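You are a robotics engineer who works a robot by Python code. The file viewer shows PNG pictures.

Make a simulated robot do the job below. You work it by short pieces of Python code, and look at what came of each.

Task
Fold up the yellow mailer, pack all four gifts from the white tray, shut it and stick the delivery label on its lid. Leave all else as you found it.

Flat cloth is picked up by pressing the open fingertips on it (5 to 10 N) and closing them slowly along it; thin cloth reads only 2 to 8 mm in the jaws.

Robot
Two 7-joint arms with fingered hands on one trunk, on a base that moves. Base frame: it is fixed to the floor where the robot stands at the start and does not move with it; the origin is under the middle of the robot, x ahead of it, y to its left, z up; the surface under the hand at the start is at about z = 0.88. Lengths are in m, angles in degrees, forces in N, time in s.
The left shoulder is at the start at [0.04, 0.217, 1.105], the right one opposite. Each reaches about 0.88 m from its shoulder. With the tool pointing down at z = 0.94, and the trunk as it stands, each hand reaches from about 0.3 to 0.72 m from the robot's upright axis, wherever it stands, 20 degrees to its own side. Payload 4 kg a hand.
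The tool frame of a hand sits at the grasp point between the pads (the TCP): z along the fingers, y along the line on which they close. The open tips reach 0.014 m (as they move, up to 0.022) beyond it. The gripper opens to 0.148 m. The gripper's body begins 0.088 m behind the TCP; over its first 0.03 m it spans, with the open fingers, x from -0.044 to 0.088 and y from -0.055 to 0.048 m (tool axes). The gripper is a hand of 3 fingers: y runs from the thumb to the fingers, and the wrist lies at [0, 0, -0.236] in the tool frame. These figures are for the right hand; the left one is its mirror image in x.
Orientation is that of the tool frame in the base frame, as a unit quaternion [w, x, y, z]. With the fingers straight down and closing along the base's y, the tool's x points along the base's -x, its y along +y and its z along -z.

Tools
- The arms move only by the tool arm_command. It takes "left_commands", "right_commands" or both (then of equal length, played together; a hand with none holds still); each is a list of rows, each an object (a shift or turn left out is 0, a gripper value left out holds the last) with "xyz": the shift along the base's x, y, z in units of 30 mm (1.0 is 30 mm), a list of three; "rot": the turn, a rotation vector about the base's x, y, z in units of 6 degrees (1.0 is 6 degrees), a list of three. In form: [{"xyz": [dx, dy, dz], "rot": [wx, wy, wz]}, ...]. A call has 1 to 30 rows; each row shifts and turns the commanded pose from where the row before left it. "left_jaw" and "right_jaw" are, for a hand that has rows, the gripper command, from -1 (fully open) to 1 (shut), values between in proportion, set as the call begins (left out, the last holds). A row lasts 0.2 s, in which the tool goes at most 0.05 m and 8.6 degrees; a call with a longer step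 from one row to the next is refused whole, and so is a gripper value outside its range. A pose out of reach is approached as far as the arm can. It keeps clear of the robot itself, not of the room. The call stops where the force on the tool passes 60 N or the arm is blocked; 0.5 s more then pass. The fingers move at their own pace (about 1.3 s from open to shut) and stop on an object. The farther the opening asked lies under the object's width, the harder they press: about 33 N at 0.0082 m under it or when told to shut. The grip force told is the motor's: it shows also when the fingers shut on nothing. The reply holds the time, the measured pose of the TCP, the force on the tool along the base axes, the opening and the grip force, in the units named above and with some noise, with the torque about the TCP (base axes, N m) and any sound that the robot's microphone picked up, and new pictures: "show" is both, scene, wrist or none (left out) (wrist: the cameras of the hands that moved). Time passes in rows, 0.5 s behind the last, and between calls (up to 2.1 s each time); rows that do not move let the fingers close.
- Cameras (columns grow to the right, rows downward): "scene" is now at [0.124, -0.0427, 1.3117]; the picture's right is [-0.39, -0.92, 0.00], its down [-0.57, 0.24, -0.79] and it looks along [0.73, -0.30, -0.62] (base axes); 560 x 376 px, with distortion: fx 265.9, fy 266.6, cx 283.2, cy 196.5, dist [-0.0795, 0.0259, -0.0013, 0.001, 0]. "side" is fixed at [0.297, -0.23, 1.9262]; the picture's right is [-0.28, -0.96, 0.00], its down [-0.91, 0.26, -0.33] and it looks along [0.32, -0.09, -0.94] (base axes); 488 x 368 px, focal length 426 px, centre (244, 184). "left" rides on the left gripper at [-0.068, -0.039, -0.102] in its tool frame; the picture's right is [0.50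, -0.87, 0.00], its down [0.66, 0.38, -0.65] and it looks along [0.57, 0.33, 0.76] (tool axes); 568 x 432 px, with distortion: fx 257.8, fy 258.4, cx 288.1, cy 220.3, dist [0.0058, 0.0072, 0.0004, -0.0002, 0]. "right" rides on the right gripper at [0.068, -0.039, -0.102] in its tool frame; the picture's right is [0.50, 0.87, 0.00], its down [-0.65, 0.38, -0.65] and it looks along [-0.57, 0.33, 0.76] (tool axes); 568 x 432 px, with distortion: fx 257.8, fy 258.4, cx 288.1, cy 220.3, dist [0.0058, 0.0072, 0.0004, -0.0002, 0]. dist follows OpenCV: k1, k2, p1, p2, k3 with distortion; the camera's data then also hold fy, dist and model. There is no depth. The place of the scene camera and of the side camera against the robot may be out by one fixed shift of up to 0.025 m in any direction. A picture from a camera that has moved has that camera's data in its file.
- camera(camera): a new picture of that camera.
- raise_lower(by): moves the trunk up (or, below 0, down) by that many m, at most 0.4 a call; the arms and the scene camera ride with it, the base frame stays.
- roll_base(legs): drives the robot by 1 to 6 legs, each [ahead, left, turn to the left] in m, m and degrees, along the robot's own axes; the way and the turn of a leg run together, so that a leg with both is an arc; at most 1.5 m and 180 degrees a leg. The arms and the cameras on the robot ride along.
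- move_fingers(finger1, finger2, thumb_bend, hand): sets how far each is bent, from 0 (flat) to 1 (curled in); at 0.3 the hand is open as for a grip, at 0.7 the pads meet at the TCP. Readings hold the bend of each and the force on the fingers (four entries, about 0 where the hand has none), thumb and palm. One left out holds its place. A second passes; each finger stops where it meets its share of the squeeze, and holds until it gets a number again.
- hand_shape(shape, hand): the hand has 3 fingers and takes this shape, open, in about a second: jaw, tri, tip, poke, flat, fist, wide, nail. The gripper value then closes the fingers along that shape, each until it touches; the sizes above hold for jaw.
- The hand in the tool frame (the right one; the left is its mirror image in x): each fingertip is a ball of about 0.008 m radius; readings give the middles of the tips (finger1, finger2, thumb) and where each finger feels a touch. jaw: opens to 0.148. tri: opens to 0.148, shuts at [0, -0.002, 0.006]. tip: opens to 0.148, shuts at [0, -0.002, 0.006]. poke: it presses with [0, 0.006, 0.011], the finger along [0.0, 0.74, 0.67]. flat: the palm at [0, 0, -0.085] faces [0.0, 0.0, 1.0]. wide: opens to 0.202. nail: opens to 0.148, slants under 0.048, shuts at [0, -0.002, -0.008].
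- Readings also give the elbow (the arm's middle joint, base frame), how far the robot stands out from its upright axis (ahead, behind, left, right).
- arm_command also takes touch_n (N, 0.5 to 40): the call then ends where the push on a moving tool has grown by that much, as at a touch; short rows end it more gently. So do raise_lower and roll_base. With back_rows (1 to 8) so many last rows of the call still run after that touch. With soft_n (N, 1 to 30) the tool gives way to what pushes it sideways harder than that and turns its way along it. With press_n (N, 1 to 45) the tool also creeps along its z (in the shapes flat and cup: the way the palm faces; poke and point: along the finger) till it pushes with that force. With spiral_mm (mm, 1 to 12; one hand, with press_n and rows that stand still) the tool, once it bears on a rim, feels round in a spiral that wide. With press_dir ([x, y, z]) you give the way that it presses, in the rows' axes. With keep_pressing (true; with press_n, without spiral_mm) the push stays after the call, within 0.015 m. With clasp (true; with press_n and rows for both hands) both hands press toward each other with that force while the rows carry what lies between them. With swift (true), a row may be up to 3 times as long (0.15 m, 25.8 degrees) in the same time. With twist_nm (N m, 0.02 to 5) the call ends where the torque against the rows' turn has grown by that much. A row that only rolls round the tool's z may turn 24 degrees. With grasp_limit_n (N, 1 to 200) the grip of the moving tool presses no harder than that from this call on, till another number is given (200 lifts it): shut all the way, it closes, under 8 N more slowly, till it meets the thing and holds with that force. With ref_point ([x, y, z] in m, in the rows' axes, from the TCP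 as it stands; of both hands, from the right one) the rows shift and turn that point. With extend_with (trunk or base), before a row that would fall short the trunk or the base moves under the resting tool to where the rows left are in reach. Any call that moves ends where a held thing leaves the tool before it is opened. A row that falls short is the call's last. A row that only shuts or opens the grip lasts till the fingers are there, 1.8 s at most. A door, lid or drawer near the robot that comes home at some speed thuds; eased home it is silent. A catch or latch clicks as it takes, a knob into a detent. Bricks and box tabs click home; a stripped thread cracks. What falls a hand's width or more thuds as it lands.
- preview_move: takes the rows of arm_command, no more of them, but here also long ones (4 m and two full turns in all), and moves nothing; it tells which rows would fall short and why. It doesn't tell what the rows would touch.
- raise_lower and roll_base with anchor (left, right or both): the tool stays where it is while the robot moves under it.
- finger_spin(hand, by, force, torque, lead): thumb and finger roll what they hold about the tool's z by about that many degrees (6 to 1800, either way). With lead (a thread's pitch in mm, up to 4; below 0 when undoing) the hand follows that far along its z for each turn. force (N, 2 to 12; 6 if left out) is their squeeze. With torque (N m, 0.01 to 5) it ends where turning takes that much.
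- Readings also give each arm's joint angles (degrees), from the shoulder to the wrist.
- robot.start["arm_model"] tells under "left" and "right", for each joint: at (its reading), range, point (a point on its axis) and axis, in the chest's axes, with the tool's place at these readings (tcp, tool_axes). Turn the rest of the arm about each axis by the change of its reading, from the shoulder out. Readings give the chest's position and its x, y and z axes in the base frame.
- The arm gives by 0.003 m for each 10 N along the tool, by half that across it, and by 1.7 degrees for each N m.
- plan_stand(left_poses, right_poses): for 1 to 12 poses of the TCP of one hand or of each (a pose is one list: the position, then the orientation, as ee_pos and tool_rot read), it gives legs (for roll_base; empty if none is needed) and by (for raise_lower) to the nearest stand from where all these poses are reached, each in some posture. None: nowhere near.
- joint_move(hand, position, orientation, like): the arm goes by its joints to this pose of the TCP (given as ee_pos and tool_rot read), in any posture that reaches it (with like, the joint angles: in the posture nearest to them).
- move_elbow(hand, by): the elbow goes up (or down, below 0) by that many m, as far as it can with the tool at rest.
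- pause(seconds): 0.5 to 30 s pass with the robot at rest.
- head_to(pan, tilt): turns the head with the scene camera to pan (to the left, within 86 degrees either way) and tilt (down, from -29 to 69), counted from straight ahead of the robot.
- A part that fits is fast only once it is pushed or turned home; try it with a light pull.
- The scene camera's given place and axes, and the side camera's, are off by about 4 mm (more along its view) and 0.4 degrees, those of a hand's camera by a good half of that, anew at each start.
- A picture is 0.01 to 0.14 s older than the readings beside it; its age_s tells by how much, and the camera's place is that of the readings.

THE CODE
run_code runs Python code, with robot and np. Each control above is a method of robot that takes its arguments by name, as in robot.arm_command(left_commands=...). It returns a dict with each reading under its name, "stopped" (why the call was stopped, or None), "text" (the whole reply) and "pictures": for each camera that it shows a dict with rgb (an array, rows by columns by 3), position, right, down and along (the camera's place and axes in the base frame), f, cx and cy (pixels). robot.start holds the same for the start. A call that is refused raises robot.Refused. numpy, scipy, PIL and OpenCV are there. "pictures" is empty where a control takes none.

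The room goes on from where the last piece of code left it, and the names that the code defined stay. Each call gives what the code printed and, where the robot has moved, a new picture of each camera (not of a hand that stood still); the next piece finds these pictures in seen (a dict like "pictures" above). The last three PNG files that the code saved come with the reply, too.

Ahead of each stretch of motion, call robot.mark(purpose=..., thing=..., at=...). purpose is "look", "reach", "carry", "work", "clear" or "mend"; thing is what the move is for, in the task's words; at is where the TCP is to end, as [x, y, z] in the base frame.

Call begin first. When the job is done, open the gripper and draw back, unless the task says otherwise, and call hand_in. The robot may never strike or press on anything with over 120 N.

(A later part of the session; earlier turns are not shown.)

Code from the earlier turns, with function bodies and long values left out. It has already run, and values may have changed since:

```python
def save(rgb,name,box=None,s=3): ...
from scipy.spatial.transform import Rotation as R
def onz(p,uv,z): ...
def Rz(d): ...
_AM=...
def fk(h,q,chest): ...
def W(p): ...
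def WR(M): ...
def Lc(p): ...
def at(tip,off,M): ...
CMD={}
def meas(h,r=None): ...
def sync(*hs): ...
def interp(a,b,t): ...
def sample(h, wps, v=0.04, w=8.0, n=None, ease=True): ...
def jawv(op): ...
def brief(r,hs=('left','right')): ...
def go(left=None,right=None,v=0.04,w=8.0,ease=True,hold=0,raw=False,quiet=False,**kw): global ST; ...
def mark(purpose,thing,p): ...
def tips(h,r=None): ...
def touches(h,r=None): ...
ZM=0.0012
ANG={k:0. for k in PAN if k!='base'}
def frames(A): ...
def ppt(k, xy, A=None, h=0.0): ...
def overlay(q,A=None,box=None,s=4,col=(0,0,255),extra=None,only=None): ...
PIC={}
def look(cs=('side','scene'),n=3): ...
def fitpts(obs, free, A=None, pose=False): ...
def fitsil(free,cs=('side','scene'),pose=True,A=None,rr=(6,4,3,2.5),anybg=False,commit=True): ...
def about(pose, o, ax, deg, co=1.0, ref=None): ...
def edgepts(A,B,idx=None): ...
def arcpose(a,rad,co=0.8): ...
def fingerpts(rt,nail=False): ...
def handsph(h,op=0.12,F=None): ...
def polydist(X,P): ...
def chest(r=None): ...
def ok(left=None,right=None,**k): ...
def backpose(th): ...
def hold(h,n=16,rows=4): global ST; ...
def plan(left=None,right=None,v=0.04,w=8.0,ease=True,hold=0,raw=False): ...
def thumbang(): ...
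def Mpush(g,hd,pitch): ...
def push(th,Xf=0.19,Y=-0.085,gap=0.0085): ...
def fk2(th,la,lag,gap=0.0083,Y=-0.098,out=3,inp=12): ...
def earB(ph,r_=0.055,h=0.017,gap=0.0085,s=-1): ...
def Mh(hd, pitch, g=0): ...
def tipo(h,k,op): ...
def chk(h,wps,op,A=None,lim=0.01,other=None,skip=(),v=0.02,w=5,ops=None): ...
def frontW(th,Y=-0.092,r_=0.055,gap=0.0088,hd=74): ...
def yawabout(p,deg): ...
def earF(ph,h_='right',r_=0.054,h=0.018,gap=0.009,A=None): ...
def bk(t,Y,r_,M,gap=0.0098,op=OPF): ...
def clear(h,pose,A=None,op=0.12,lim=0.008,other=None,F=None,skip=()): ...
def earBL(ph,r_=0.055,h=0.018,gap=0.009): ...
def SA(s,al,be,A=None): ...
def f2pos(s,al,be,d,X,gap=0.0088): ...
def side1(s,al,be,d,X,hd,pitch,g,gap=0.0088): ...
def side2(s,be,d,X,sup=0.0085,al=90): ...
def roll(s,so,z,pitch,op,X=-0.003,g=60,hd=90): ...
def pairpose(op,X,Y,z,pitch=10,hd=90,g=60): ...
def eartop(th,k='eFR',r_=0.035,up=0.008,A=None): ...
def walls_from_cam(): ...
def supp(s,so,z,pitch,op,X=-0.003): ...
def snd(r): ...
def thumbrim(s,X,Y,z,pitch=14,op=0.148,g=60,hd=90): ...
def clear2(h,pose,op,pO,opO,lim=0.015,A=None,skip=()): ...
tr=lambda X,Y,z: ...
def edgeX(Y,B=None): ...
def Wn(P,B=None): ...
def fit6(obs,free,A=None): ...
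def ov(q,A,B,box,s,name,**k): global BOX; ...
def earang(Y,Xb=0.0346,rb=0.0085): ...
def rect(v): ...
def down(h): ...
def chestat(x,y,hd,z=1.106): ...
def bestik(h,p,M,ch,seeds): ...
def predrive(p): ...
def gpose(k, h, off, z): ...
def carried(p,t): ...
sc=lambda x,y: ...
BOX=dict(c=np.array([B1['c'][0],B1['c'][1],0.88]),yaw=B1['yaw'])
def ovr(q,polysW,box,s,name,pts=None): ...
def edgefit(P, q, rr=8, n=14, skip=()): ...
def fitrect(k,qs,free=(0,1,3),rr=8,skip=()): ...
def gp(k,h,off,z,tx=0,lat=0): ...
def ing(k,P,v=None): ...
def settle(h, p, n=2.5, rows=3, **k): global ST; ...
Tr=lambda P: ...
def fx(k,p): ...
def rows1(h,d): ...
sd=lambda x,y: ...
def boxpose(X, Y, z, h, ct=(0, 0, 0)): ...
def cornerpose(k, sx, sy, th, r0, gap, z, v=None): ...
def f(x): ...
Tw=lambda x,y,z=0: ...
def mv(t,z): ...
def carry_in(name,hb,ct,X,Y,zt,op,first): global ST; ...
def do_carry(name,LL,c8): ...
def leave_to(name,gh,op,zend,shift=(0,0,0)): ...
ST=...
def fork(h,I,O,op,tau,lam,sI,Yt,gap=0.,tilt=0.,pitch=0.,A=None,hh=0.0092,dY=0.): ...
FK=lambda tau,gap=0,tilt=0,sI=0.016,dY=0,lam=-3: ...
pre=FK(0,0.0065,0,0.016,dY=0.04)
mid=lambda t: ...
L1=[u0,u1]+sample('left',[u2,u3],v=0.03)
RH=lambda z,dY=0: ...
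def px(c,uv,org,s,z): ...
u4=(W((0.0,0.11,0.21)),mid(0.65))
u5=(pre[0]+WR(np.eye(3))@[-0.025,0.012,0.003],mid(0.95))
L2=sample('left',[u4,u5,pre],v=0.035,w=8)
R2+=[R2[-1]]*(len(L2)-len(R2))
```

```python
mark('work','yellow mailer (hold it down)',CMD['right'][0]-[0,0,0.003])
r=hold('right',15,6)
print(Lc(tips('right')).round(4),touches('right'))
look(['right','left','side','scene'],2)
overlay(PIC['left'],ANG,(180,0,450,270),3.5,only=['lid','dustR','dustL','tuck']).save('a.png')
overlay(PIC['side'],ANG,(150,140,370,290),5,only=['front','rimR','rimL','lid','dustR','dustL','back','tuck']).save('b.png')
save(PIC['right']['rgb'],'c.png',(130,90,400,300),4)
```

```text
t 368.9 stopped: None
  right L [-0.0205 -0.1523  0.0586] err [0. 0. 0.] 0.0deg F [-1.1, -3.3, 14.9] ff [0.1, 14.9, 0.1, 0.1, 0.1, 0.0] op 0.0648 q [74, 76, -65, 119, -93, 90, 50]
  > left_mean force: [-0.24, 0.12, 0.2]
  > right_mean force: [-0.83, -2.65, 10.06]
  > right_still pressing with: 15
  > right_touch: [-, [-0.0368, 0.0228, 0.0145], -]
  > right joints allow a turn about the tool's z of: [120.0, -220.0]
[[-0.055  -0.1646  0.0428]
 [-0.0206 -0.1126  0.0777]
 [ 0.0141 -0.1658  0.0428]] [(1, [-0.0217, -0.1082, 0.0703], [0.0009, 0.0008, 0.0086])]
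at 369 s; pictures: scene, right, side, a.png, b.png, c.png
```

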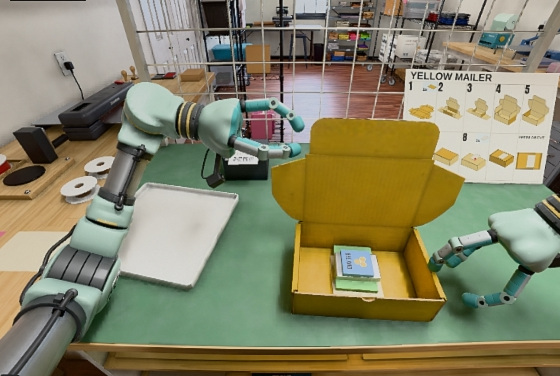

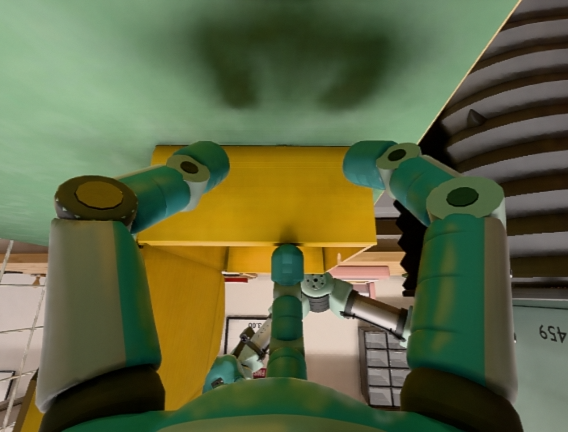

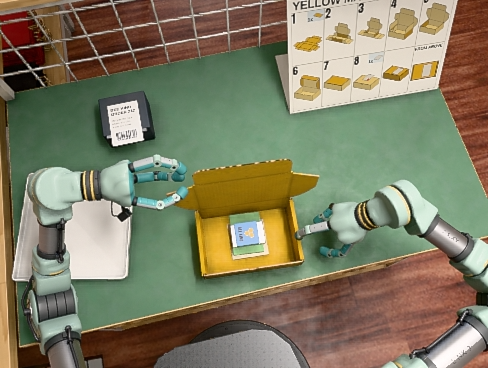

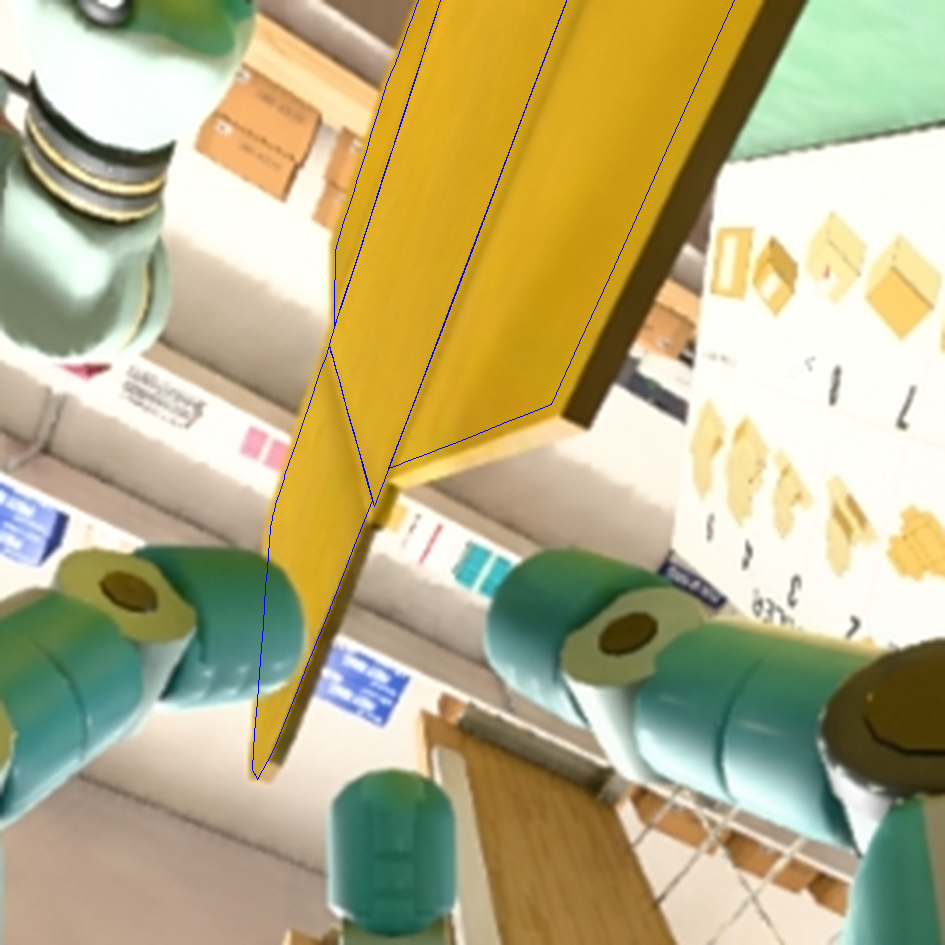

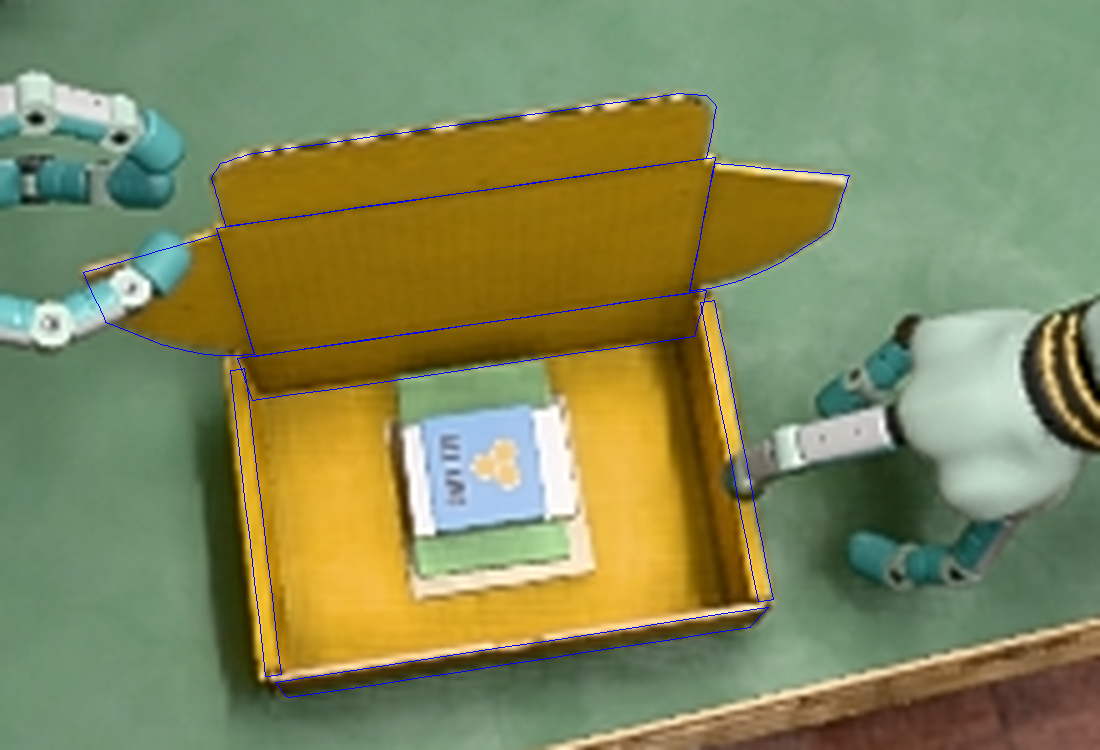

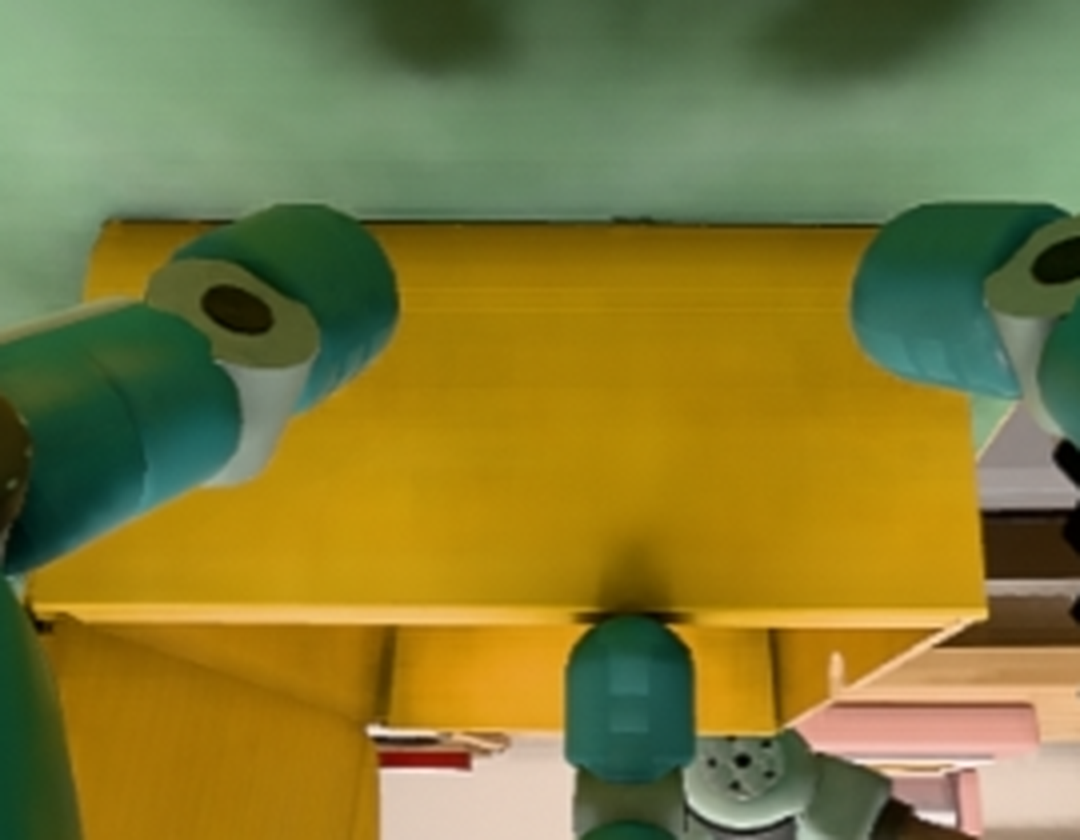

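```python
off=WR(np.eye(3))@np.array([0.0005,0.002,0])
FKo=lambda *a,**k:(lambda p:(p[0]+off,p[1]))(FK(*a,**k))
tl=lambda t:np.interp(t,[0,30,60,90,118],[0,3,10,20,28]); sIf=lambda t:np.interp(t,[0,30,60,90,118],[0.016,0.016,0.017,0.019,0.0215])
ins=[FKo(0,0.0065,0,0.016,dY=d) for d in (0.028,0.012,0.002)]+[FKo(0,0.004,0,0.016)]
rollp=[FKo(t,0,tl(t),sIf(t)) for t in list(np.arange(0,113,7))+[116,118]]
for t in (105,118):
    ps,A,_=fork('left','f1','f2',0.03,t,-3,sIf(t),0.087,0,tl(t),10); print(t,clear('left',ps,A,0.03,0.008),clear2('left',ps,0.03,CMD['right'],0.064,lim=-1))
ok(left=ins+rollp,raw=True)
mark('work','tuck flap of the yellow mailer',rollp[-1][0])
r=go(left=ins+rollp,raw=True)
print(Lc(tips('left')).round(4),touches('left'))
```

```text
105 {'f1d-tuck': 1, 'f1T-tuck': 1, 'f2m-tuck': 7, 'f2d-tuck': 1, 'f2T-tuck': 1} {'f2T-other f2m': 215}
118 {'f1d-lid': 6, 'f1T-lid': 6, 'f1m-tuck': 8, 'f1d-tuck': 1, 'f1T-tuck': 1, 'f2d-tuck': 1, 'f2T-tuck': 1, 'f1m-dustL': 8, 'f1d-dustL': 7} {'f2T-other f2m': 209}
preview 25 rows: every row is in reach
left fingertips at the last pose, as now bent (base frame): [[0.592, -0.209, 1.075], [0.556, -0.223, 1.082], [0.581, -0.221, 1.112]]
t 374.5 stopped: stopped in row 22 (left hand): the arm was blocked (forearm on something outside); the commanded pose is now the measured one
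  left L [0.061  0.0855 0.2316] err [ 3.8  3.5 21.1] 24.2deg F [-0.3, -0.9, -2.3] ff [5.0, 3.3, 0.0, 0.0, 0.1, 0.1] op 0.0299 q [59, 26, -35, 118, -119, 66, 14]
  right L [-0.0188 -0.1498  0.0617] err [2.  2.3 8.8] 0.1deg F [0.2, 1.0, 14.4] ff [0.1, 14.7, 0.0, 0.0, 0.0, 0.1] op 0.0631 q [74, 75, -64, 119, -93, 91, 50]
  > left_touch: [[-0.0179, 0.0061, 0.0049], [0.0262, 0.0219, -0.0025], -]
  > right_still pressing with: 15
  > right_touch: [-, [-0.0329, 0.02, 0.0153], -]
  > left joints allow a turn about the tool's z of: [200.0, -200.0]
  > the left forearm leant on something, up to 61 N
  > hardest press of base, trunk or arm so far: 54 N
  > stops so far: 1
  > stopped in row 22 (left hand): the arm was blocked (forearm on something outside); the commanded pose is now the measured one
[[0.0723 0.0867 0.2103]
 [0.0402 0.0714 0.2322]
 [0.076  0.0812 0.2501]] [(0, [0.0729, 0.0874, 0.2162], [0.0024, -0.0052, -0.0015]), (1, [0.0281, 0.0769, 0.2279], [0.0048, 0.0101, -0.0084])]
at 374 s; hardest press of base, trunk or arm so far: 54 N; pictures: scene, left, side
```

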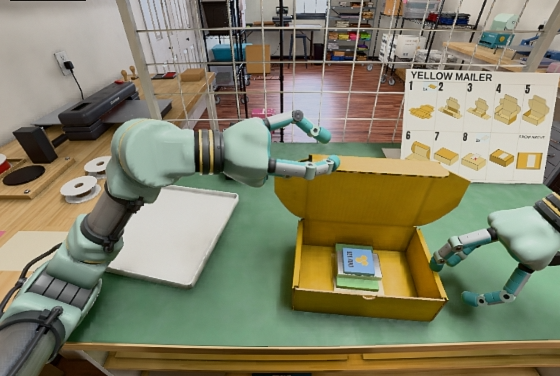

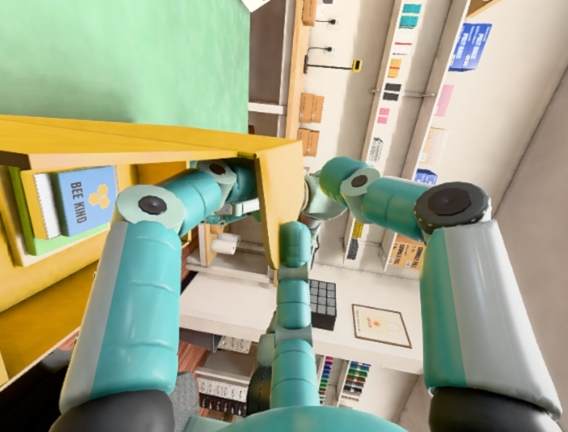

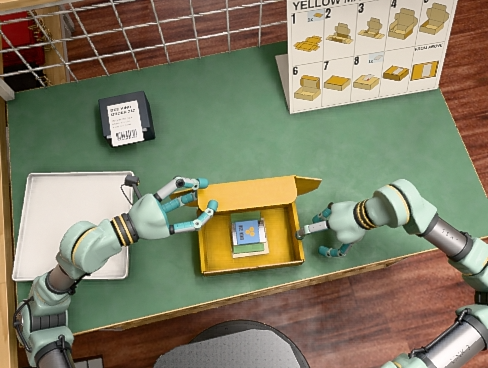

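```python
print(ST['left_elbow'],ST['left_joint angles'],ST['robot x, y, heading'],ST['chest position'])
print(fk('left',np.array(ST['left_joint angles']),chest())[2].round(3))
look(['side','scene','left'],3)
save(PIC['side']['rgb'],'a.png',(0,120,250,368),4)
save(PIC['scene']['rgb'],'b.png',(0,80,300,376),3.4)
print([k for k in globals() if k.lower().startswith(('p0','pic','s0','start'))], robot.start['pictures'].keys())
save(robot.start['pictures']['side']['rgb'],'c.png',(0,120,250,368),4)
```

```text
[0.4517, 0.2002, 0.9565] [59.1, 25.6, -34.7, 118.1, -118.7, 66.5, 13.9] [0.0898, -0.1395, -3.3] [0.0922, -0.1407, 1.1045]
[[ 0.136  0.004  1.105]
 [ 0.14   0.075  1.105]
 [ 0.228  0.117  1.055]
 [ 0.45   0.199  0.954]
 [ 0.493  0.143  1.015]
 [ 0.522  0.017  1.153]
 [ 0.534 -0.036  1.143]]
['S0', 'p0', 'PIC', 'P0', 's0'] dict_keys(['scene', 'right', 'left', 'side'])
at 374 s; hardest press of base, trunk or arm so far: 54 N; pictures: a.png, b.png, c.png
```

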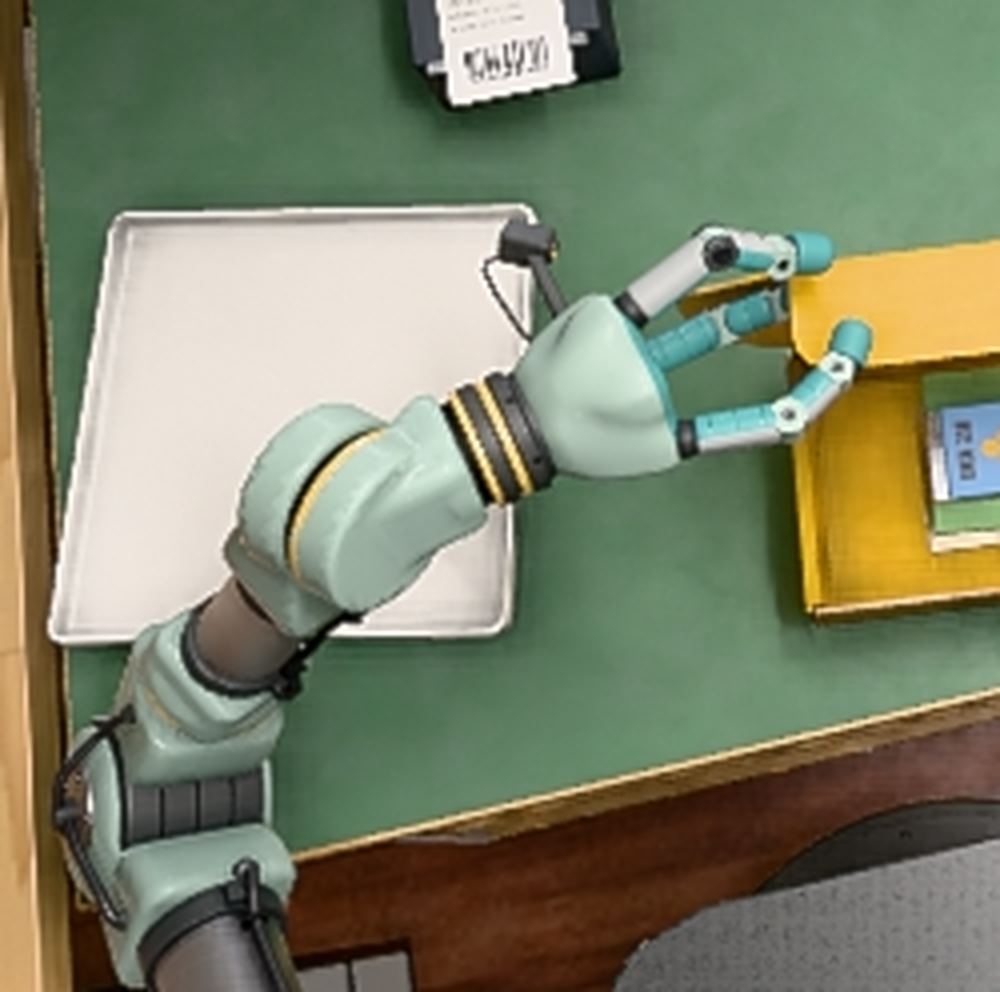

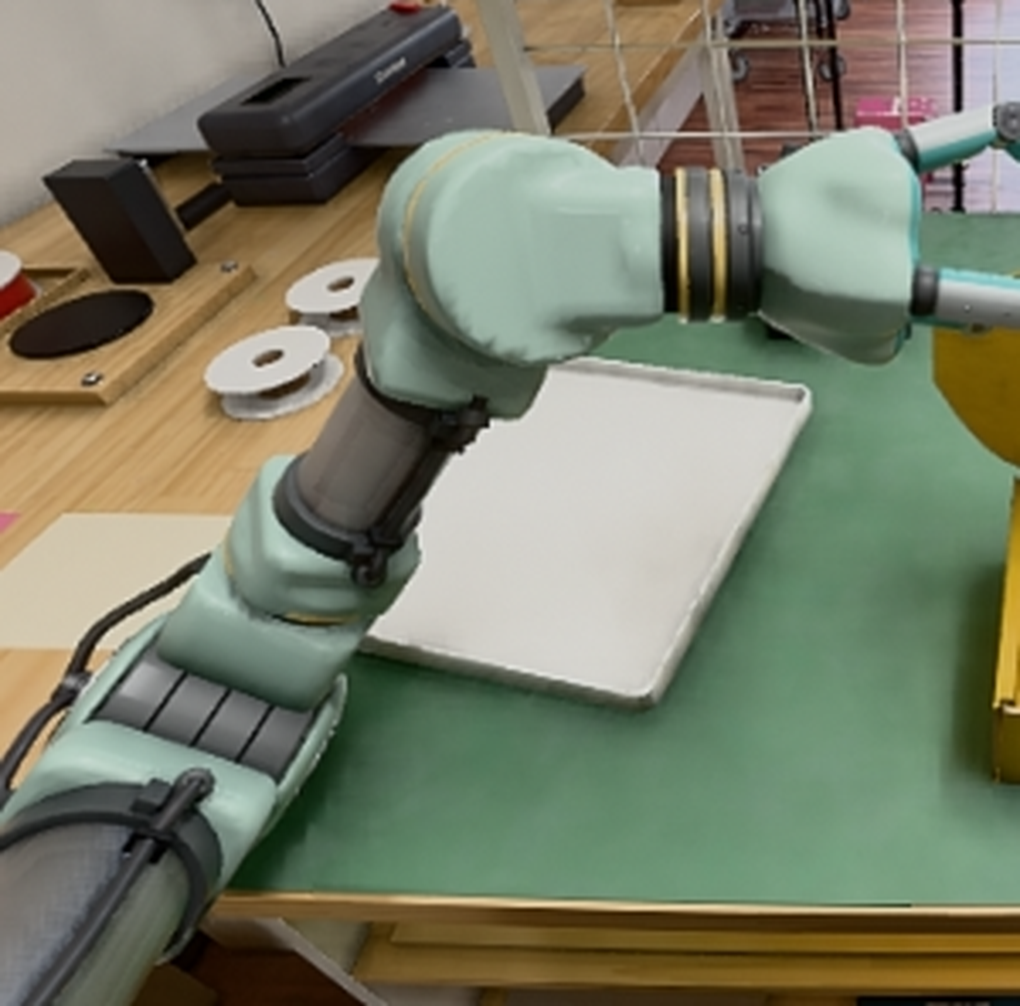

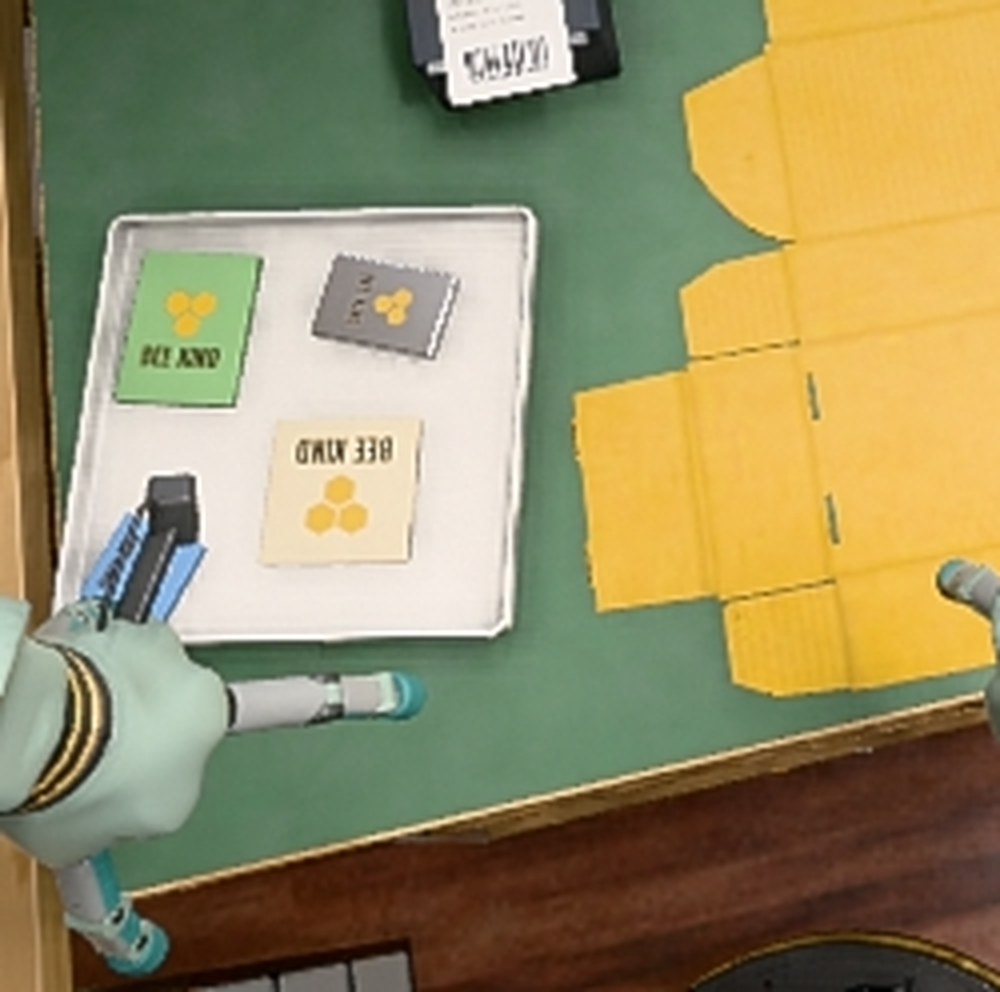

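```python
mark('mend','left elbow off the table',meas('left')[0])
r=robot.move_elbow(hand='left',by=0.11); ST=r; sync('left'); brief(r); print(r['left_elbow'],r['chest position'])
print(Lc(tips('left')).round(4),touches('left'))
look(['side','scene','left'],2)
A_=dict(ANG,tuck=95)
overlay(PIC['left'],A_,(0,60,400,330),2.6,only=['lid','dustL','tuck']).save('a.png')
overlay(PIC['side'],A_,(150,140,370,290),5,only=['front','rimR','rimL','lid','dustR','dustL','back','tuck']).save('b.png')
```

```text
t 376.1 stopped: None
  left L [0.0606 0.0858 0.2314] err [0. 0. 0.] 0.0deg F [-0.9, 0.1, -1.0] ff [4.9, 4.0, 0.1, 0.1, 0.1, 0.0] op 0.0296 q [78, 40, -65, 118, -103, 34, 29]
  right L [-0.0191 -0.1498  0.0618] err [1.7 2.3 8.9] 0.1deg F [-0.9, 0.1, 15.2] ff [0.0, 15.1, 0.0, 0.0, 0.0, 0.0] op 0.0625 q [74, 75, -64, 119, -93, 91, 50]
  > left_touch: [[-0.0178, 0.0055, 0.0067], [0.0257, 0.0223, -0.0023], -]
  > right_still pressing with: 15
  > right_touch: [-, [-0.0324, 0.021, 0.0146], -]
  > hardest press of base, trunk or arm so far: 54 N
  > stops so far: 1
[0.4492, 0.2694, 1.0583] [0.0927, -0.1396, 1.1058]
[[0.0725 0.088  0.2104]
 [0.0417 0.0713 0.2325]
 [0.0756 0.0815 0.2498]] [(0, [0.0732, 0.086, 0.2161], [0.0033, -0.005, 0.0011]), (1, [0.0279, 0.0771, 0.2272], [0.0054, 0.0118, -0.0091])]
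at 376 s; hardest press of base, trunk or arm so far: 54 N; pictures: scene, side, a.png, b.png
```

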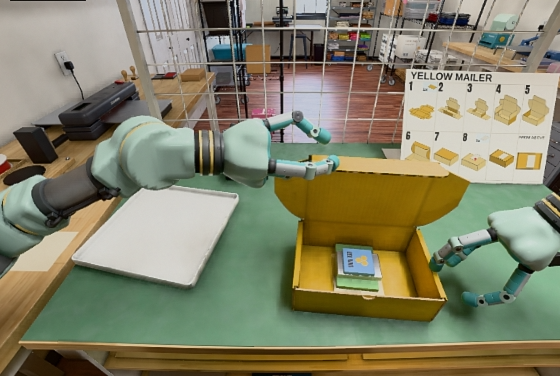

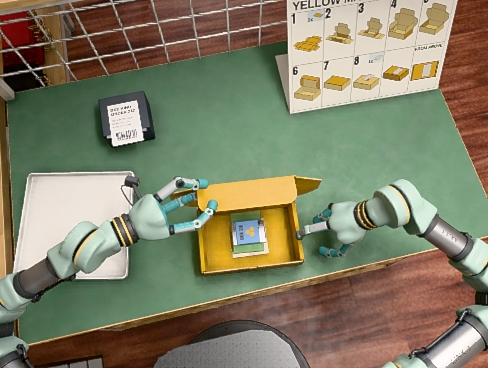

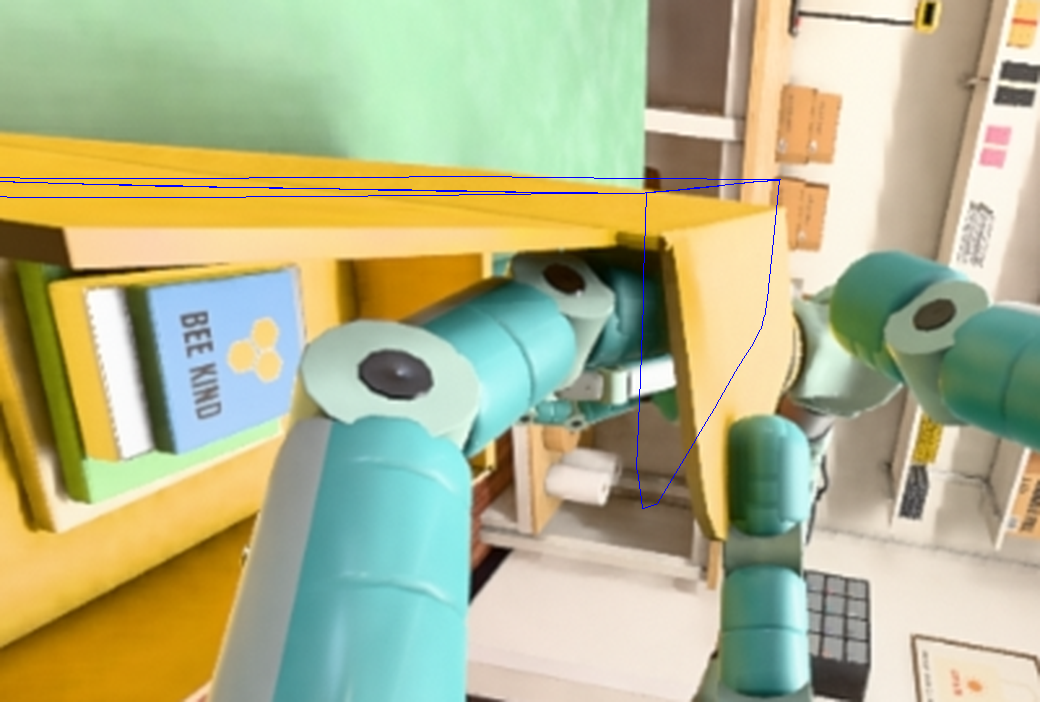

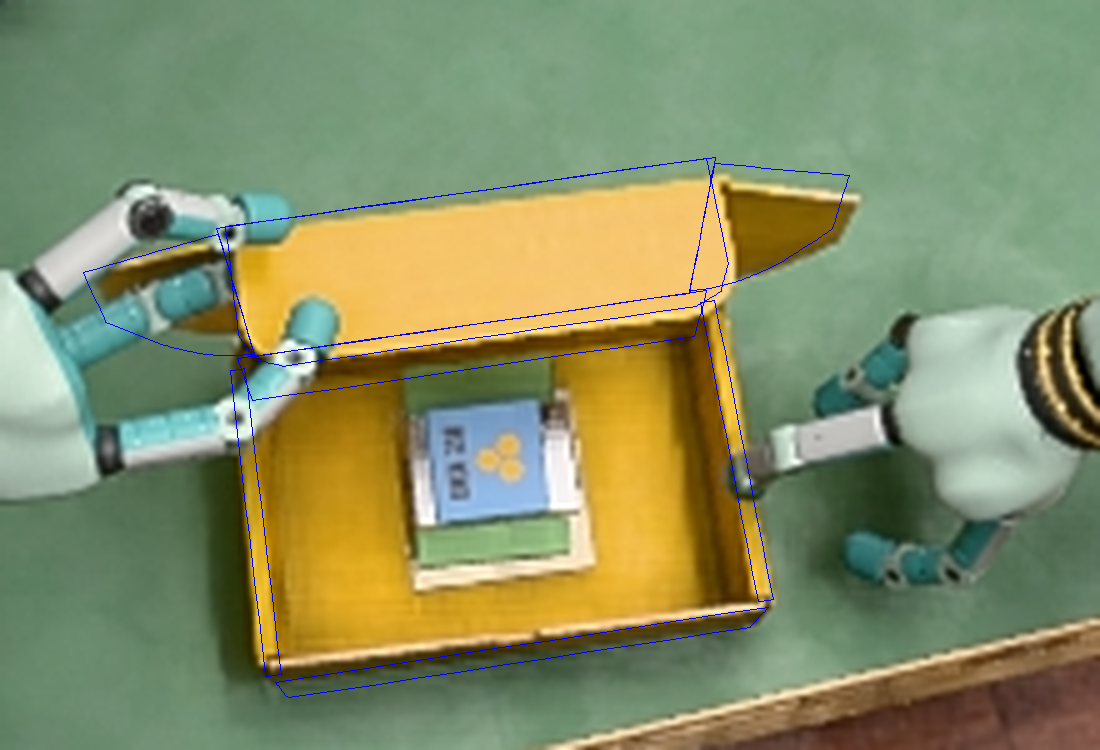

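```python
S5=lambda x,y:(x/5+150-0.5,y/5+140-0.5)
LC=lambda x,y:(x/2.6-0.5,y/2.6+60-0.5)
BOX['yaw']-=1.3; BOX['c']=BOX['c']+Rz(BOX['yaw'])@[0.0025,0,0]
ANG.update(tuck=82,lid=3)
a,b=fitsil(['lid','tuck','dustR','dustL'])
overlay(PIC['left'],ANG,(0,60,400,330),2.6,only=['lid','dustL','tuck']).save('a.png')
overlay(PIC['side'],ANG,(150,140,370,290),5,only=['front','rimR','rimL','lid','dustR','dustL','back','tuck']).save('b.png')
overlay(PIC['scene'],ANG,(260,110,480,335),4.5,only=['front','rimR','rimL','lid','dustR','dustL','back','tuck']).save('c.png'); print(BOX)
```

```text
{'lid': '0.2±0.1', 'tuck': '107.4±9.7', 'dustR': '3.2±0.7', 'dustL': '0.9±1.5', 'dx': '0.5±0.2', 'dy': '-0.4±0.2', 'dyaw': '-0.9±0.1'} [('side', 288), ('scene', 220)] rms 0.79
{'c': array([ 0.5082, -0.2874,  0.88  ]), 'yaw': np.float64(-9.842796123747048)}
at 376 s; hardest press of base, trunk or arm so far: 54 N; pictures: a.png, b.png, c.png
```

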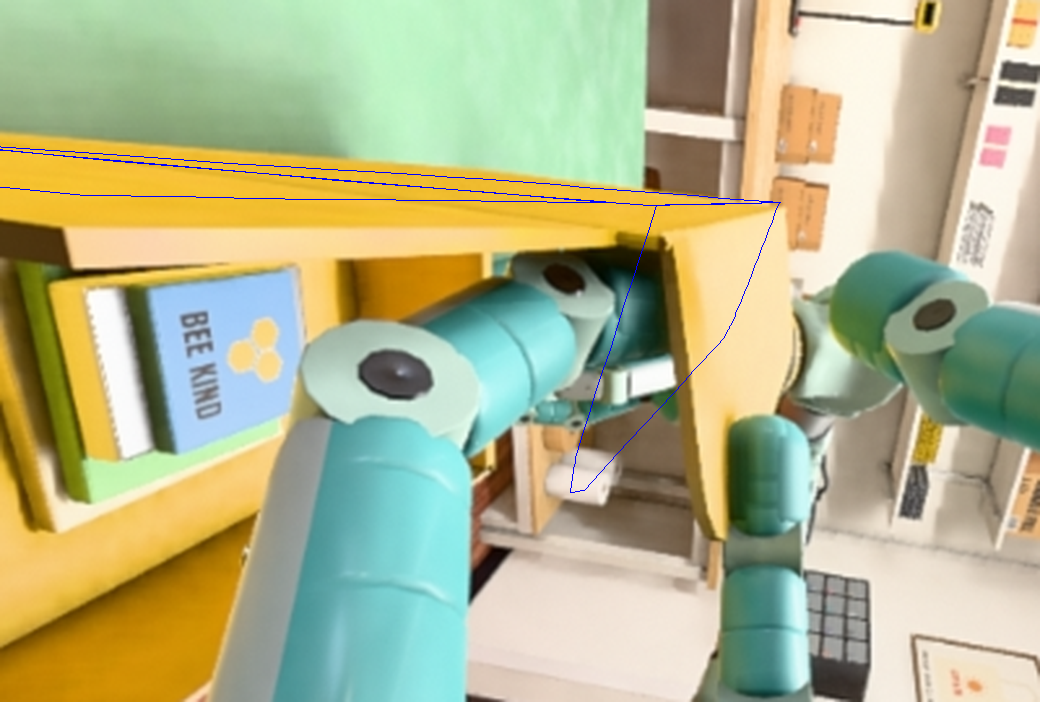

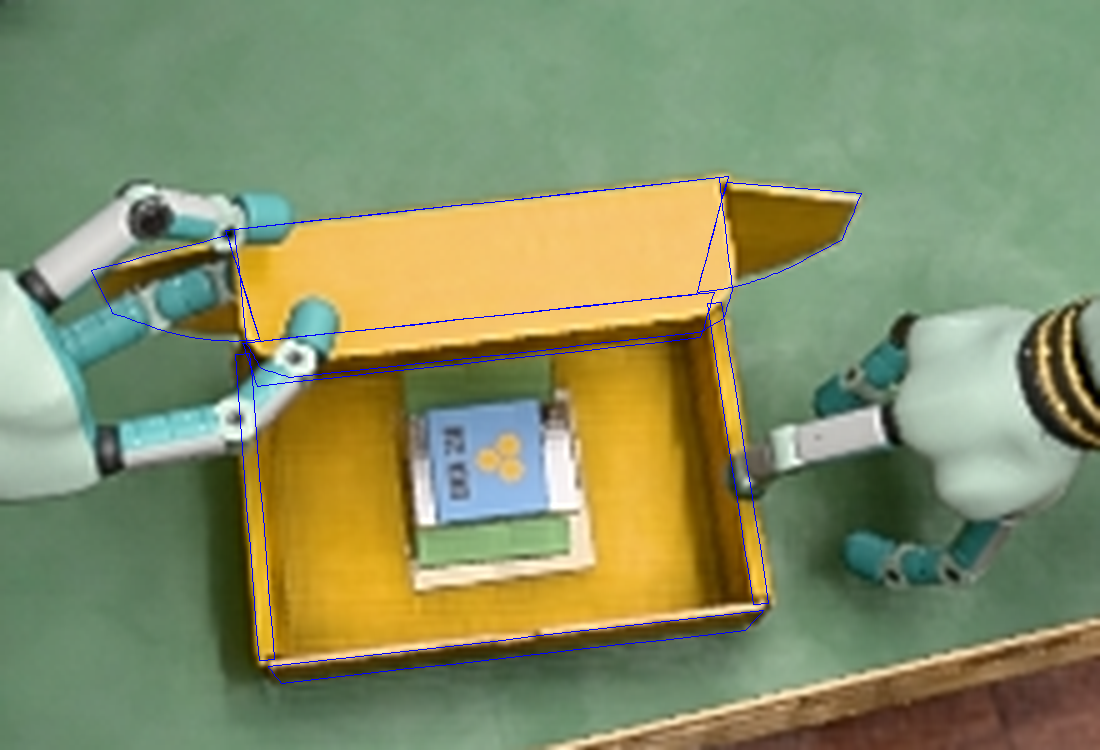

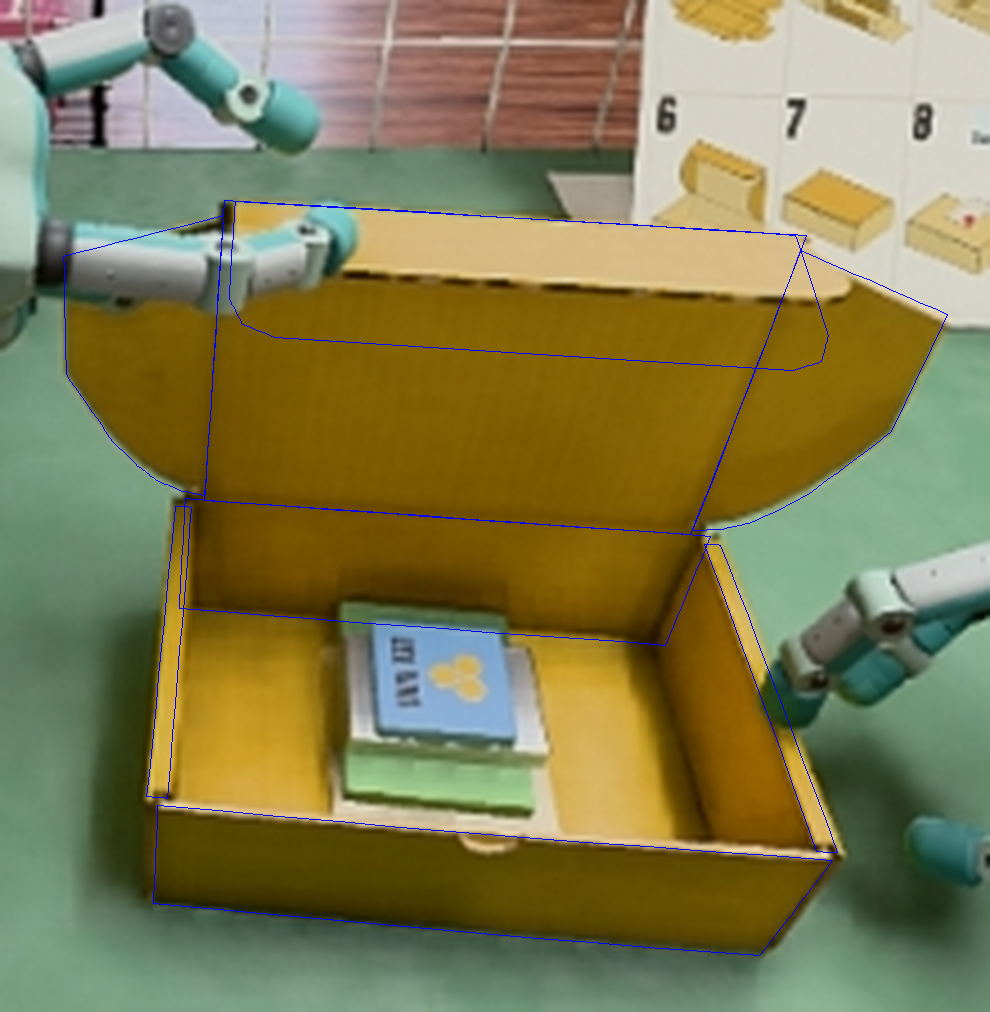

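```python
SC=lambda x,y:(x/4.5+260-0.5,y/4.5+110-0.5)
obs=[('left','tuck',(0.2853,0.1),LC(668,243)),('left','tuck',(0.343,0.095),LC(712,537)),('scene','tuck',(0.343,-0.095),SC(846,294)),('left','tuck',(0.2853,-0.1),LC(783,208)),('side','tuck',(0.343,-0.095),S5(731,298))]
A_,x=fitpts(obs,['lid','tuck'],dict(ANG,tuck=82))
ANG.update(lid=A_['lid'],tuck=A_['tuck'])
Rt,tt=frames(ANG)['tuck']; print(((Lc(tips('left'))-tt)@Rt-[0.2853,0,ZM]).round(4))
print([((np.array(t[1])-tt)@Rt-[0.2853,0,ZM]).round(4) for t in touches('left')])
overlay(PIC['left'],ANG,(0,60,400,330),2.6,only=['lid','dustL','tuck']).save('a.png')
```

```text
{'lid': 2.0, 'tuck': 76.6} res [-4.8, -2.9, 0.2, 1.2, 3.3, 0.6, -1.8, 2.1, 0.5, 2.3]
[[ 0.0115  0.0909  0.0053]
 [ 0.0461  0.0731 -0.0088]
 [ 0.0178  0.0845 -0.0338]]
[array([ 0.0121,  0.089 , -0.0004]), array([ 0.0584,  0.0784, -0.0003])]
at 376 s; hardest press of base, trunk or arm so far: 54 N; pictures: a.png
```

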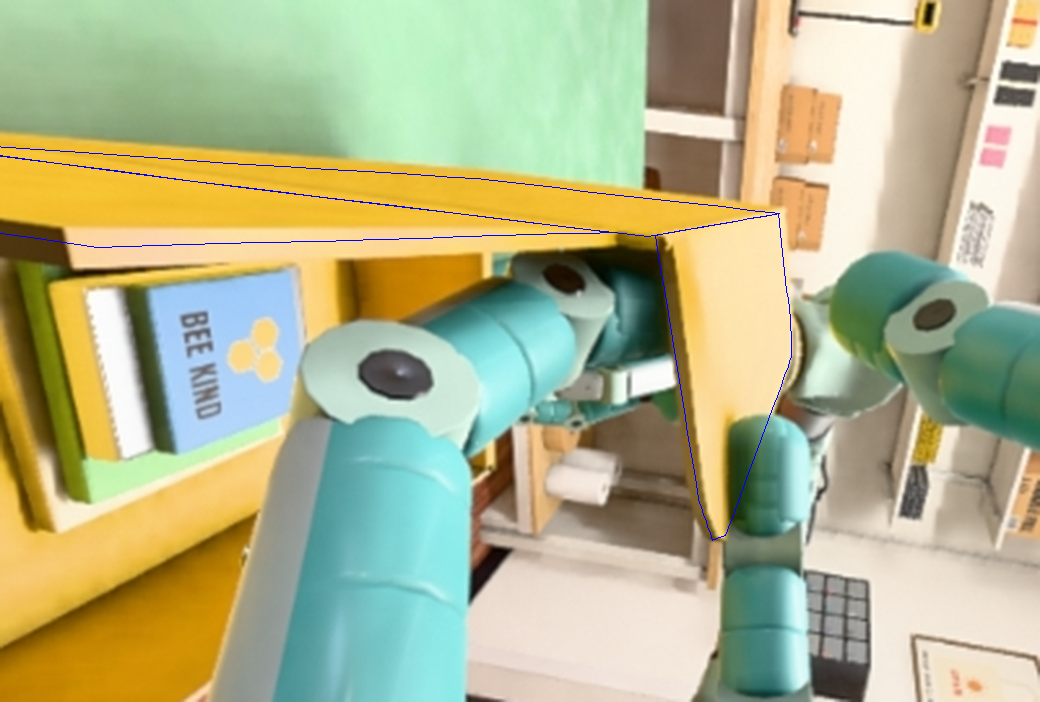

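```python
def jac(h,q,ch):
    p,M,_=fk(h,q,ch); J=np.zeros((6,7))
    for i in range(7):
        d=q.copy(); d[i]+=0.01; p2,M2,_=fk(h,d,ch); J[:3,i]=(p2-p)/0.01; J[3:,i]=R.from_matrix(M2@M.T).as_rotvec()/0.01
    return p,M,J
def track(h,ps,q0=None,ch=None,Wt=None,k=0.,qr=None):
    ch=ch or chest(); q=np.array(ST[h+'_joint angles'] if q0 is None else q0,float); out=[]; Wi=np.ones(7) if Wt is None else 1/np.array(Wt,float)
    prev=fk(h,q,ch)[:2]
    for P in ps:
        for t in (0.34,0.67,1.):
            tp,tM=interp(prev,P,t)
            for it in range(2):
                p,M,J=jac(h,q,ch); e=np.r_[tp-p,R.from_matrix(tM@M.T).as_rotvec()]; Jp=(Wi[:,None]*J.T)@np.linalg.inv(J@(Wi[:,None]*J.T)+1e-12*np.eye(6)); q=q+Jp@e
                if k and it==0: q=q+(np.eye(7)-Jp@J)@(k*(qr-q))
        prev=P; out.append(q.copy())
    return np.array(out),np.array([fk(h,q,ch)[2][3] for q in out])
Q,E=track('left',L2,[94,9,-68,96,-121,119,93]); print(Q[-1].round(),E[-1].round(3),'actual [63,19,-25,87,-99,94,80]',fk('left',np.array([63,19,-25,87,-99,94,80.]),chest())[2][3].round(3))
B0=dict(BOX)
Q,E=track('left',(ins+rollp)[:18],[63,19,-25,87,-99,94,80]); print(Q[-1].round(),E[:,2].round(3),'actual [59,26,-35,118,-119,66,14]')
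Q,E=track('left',L1,[92.6,-3.9,-83.2,84.9,-128.5,119.2,89.4]); print(Q[-1].round(),'actual [94, 9, -68, 96, -121, 119, 93]')
print(robot.start['left_joint angles'])
```

```text
[ 63.  19. -25.  86. -99.  94.  80.] [0.469 0.165 0.97 ] actual [63,19,-25,87,-99,94,80] [0.47  0.164 0.973]
[  57.   24.  -33.  117. -120.   69.   11.] [0.969 0.968 0.968 0.972 0.978 0.976 0.974 0.972 0.969 0.966 0.962 0.958 0.955 0.952 0.948 0.946 0.944 0.943] actual [59,26,-35,118,-119,66,14]
[  93.    8.  -68.   95. -122.  119.   92.] actual [94, 9, -68, 96, -121, 119, 93]
[125.1, 25.4, -91.8, 92.7, -102.1, 126.3, -64.5]
at 376 s; hardest press of base, trunk or arm so far: 54 N; pictures: none, as the robot has not moved
```

```python
def elb(h,ps,q0=None,pr=True):
    Q,E=track(h,ps,q0); ch=chest(); Wz=min(fk(h,q,ch)[2][5][2] for q in Q); m=_AM[h]['rng']; mg=np.minimum(Q-m[:,0],m[:,1]-Q).min(0)
    if pr: print(h,'elbow min z %.3f end'%E[:,2].min(),E[-1].round(3),'wrist min z %.3f'%Wz,'q end',Q[-1].round().astype(int).tolist(),'limit margin',int(mg.min()),'j',mg.argmin()+1,'min|q6|',int(np.abs(Q[:,5]).min()))
    return Q,E
pc,Mc=meas('left'); tO=np.array(ST['left_fingertips'][1]); tI=np.array(ST['left_fingertips'][0]); Yax=WR(np.eye(3))[:,1]
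def tuckO(tau,s,rollx,tilt,lam=2.,Y=0.0731,h=-0.0088):
    A=dict(ANG,tuck=tau,lid=lam); M=Rz(tilt)@R.from_rotvec(-Yax*np.radians(rollx)).as_matrix()@Mc
    return (at(W(ppt('tuck',(0.2853+s,Y),A,h)),tO,M),M),A
Rl,tl_=frames(ANG)['lid']
path=[]
for tau,s,rx,ti in ((83,0.0455,0,1),(90,0.045,0.5,2),(97,0.044,1.5,3),(104,0.043,3,4),(110,0.042,5,5),(115,0.0415,7,5.5),(118,0.041,8,6)):
    ps,A=tuckO(tau,s,rx,ti); path.append(ps); I_=(Lc(ps[0]+ps[1]@tI)-tl_)@Rl-[0.2853,0,ZM]
    print(tau,I_.round(4),clear('left',ps,A,0.03,0.005))
print('now',((Lc(pc+Mc@tI)-tl_)@Rl-[0.2853,0,ZM]).round(4),clear('left',(pc,Mc),ANG,0.03,0.005))
elb('left',path);
```

```text
83 [-0.0074  0.0914  0.0138] {'f1d-tuck': 2, 'f1T-tuck': 1, 'f2m-tuck': 2, 'f2d-tuck': -1, 'f2T-tuck': -1}
90 [-0.0126  0.0919  0.0149] {'f1T-tuck': 4, 'f2m-tuck': 4, 'f2d-tuck': 0, 'f2T-tuck': -1}
97 [-0.0175  0.0925  0.0146] {'f2d-tuck': 0, 'f2T-tuck': -1}
104 [-0.022   0.093   0.0135] {'f2d-tuck': 0, 'f2T-tuck': 0}
110 [-0.0251  0.0936  0.0118] {'f1d-lid': 5, 'f1T-lid': 5, 'f2d-tuck': 1, 'f2T-tuck': 0}
115 [-0.0274  0.0939  0.0102] {'f1d-lid': 3, 'f1T-lid': 3, 'f2d-tuck': 1, 'f2T-tuck': 0, 'f1d-dustL': 5}
118 [-0.0288  0.0942  0.0091] {'f1d-lid': 2, 'f1T-lid': 2, 'f2d-tuck': 1, 'f2T-tuck': 0, 'f1d-dustL': 3}
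now [-0.0024  0.0909  0.0124] {'f1d-tuck': -2, 'f1T-tuck': -3, 'f2m-tuck': 1, 'f2d-tuck': -1, 'f2T-tuck': -1}
left elbow min z 1.021 end [0.439 0.27  1.021] wrist min z 1.111 q end [71, 39, -64, 124, -130, 34, 42] limit margin 20 j 4 min|q6| 33
at 376 s; hardest press of base, trunk or arm so far: 54 N; pictures: none, as the robot has not moved
```

```python
ok(left=path,raw=True)
mark('work','tuck flap of the yellow mailer',path[-1][0])
r=go(left=path,raw=True); print(r['left_elbow'])
print(Lc(tips('left')).round(4),touches('left'))
look(['side','scene','left'],2)
A_=dict(ANG,tuck=118)
overlay(PIC['left'],A_,(0,60,400,330),2.6,only=['lid','dustL','tuck']).save('a.png')
overlay(PIC['scene'],A_,(260,110,480,335),4.5,only=['front','rimR','rimL','lid','dustR','dustL','back','tuck']).save('c.png')
```

```text
preview 7 rows: every row is in reach
left fingertips at the last pose, as now bent (base frame): [[0.593, -0.208, 1.063], [0.559, -0.223, 1.08], [0.59, -0.214, 1.102]]
t 378.1 stopped: None
  left L [0.0538 0.09   0.2054] err [-1.   0.1  2.2] 0.4deg F [-0.8, -0.6, 5.1] ff [0.1, 4.5, 0.0, 0.0, 0.0, 0.0] op 0.0295 q [71, 40, -64, 125, -132, 34, 44]
  right L [-0.0166 -0.1505  0.0612] err [1.5 1.9 8.3] 0.3deg F [-0.1, -0.7, 13.1] ff [0.0, 13.7, 0.0, 0.1, 0.0, 0.0] op 0.0635 q [74, 75, -64, 119, -93, 91, 50]
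  > left_touch: [-, [0.017, 0.0151, 0.0148], -]
  > right_still pressing with: 15
  > right_touch: [-, [-0.0346, 0.0213, 0.0151], -]
  > left joints allow a turn about the tool's z of: [260.0, -200.0]
  > hardest press of base, trunk or arm so far: 54 N
  > stops so far: 1
[0.4398, 0.2735, 1.0209]
[[0.067  0.0932 0.185 ]
 [0.0367 0.0736 0.2031]
 [0.0665 0.0876 0.2258]] [(1, [0.0416, 0.0672, 0.1974], [-0.003, 0.0038, 0.0086])]
at 378 s; hardest press of base, trunk or arm so far: 54 N; pictures: scene, left, side, a.png, c.png
```

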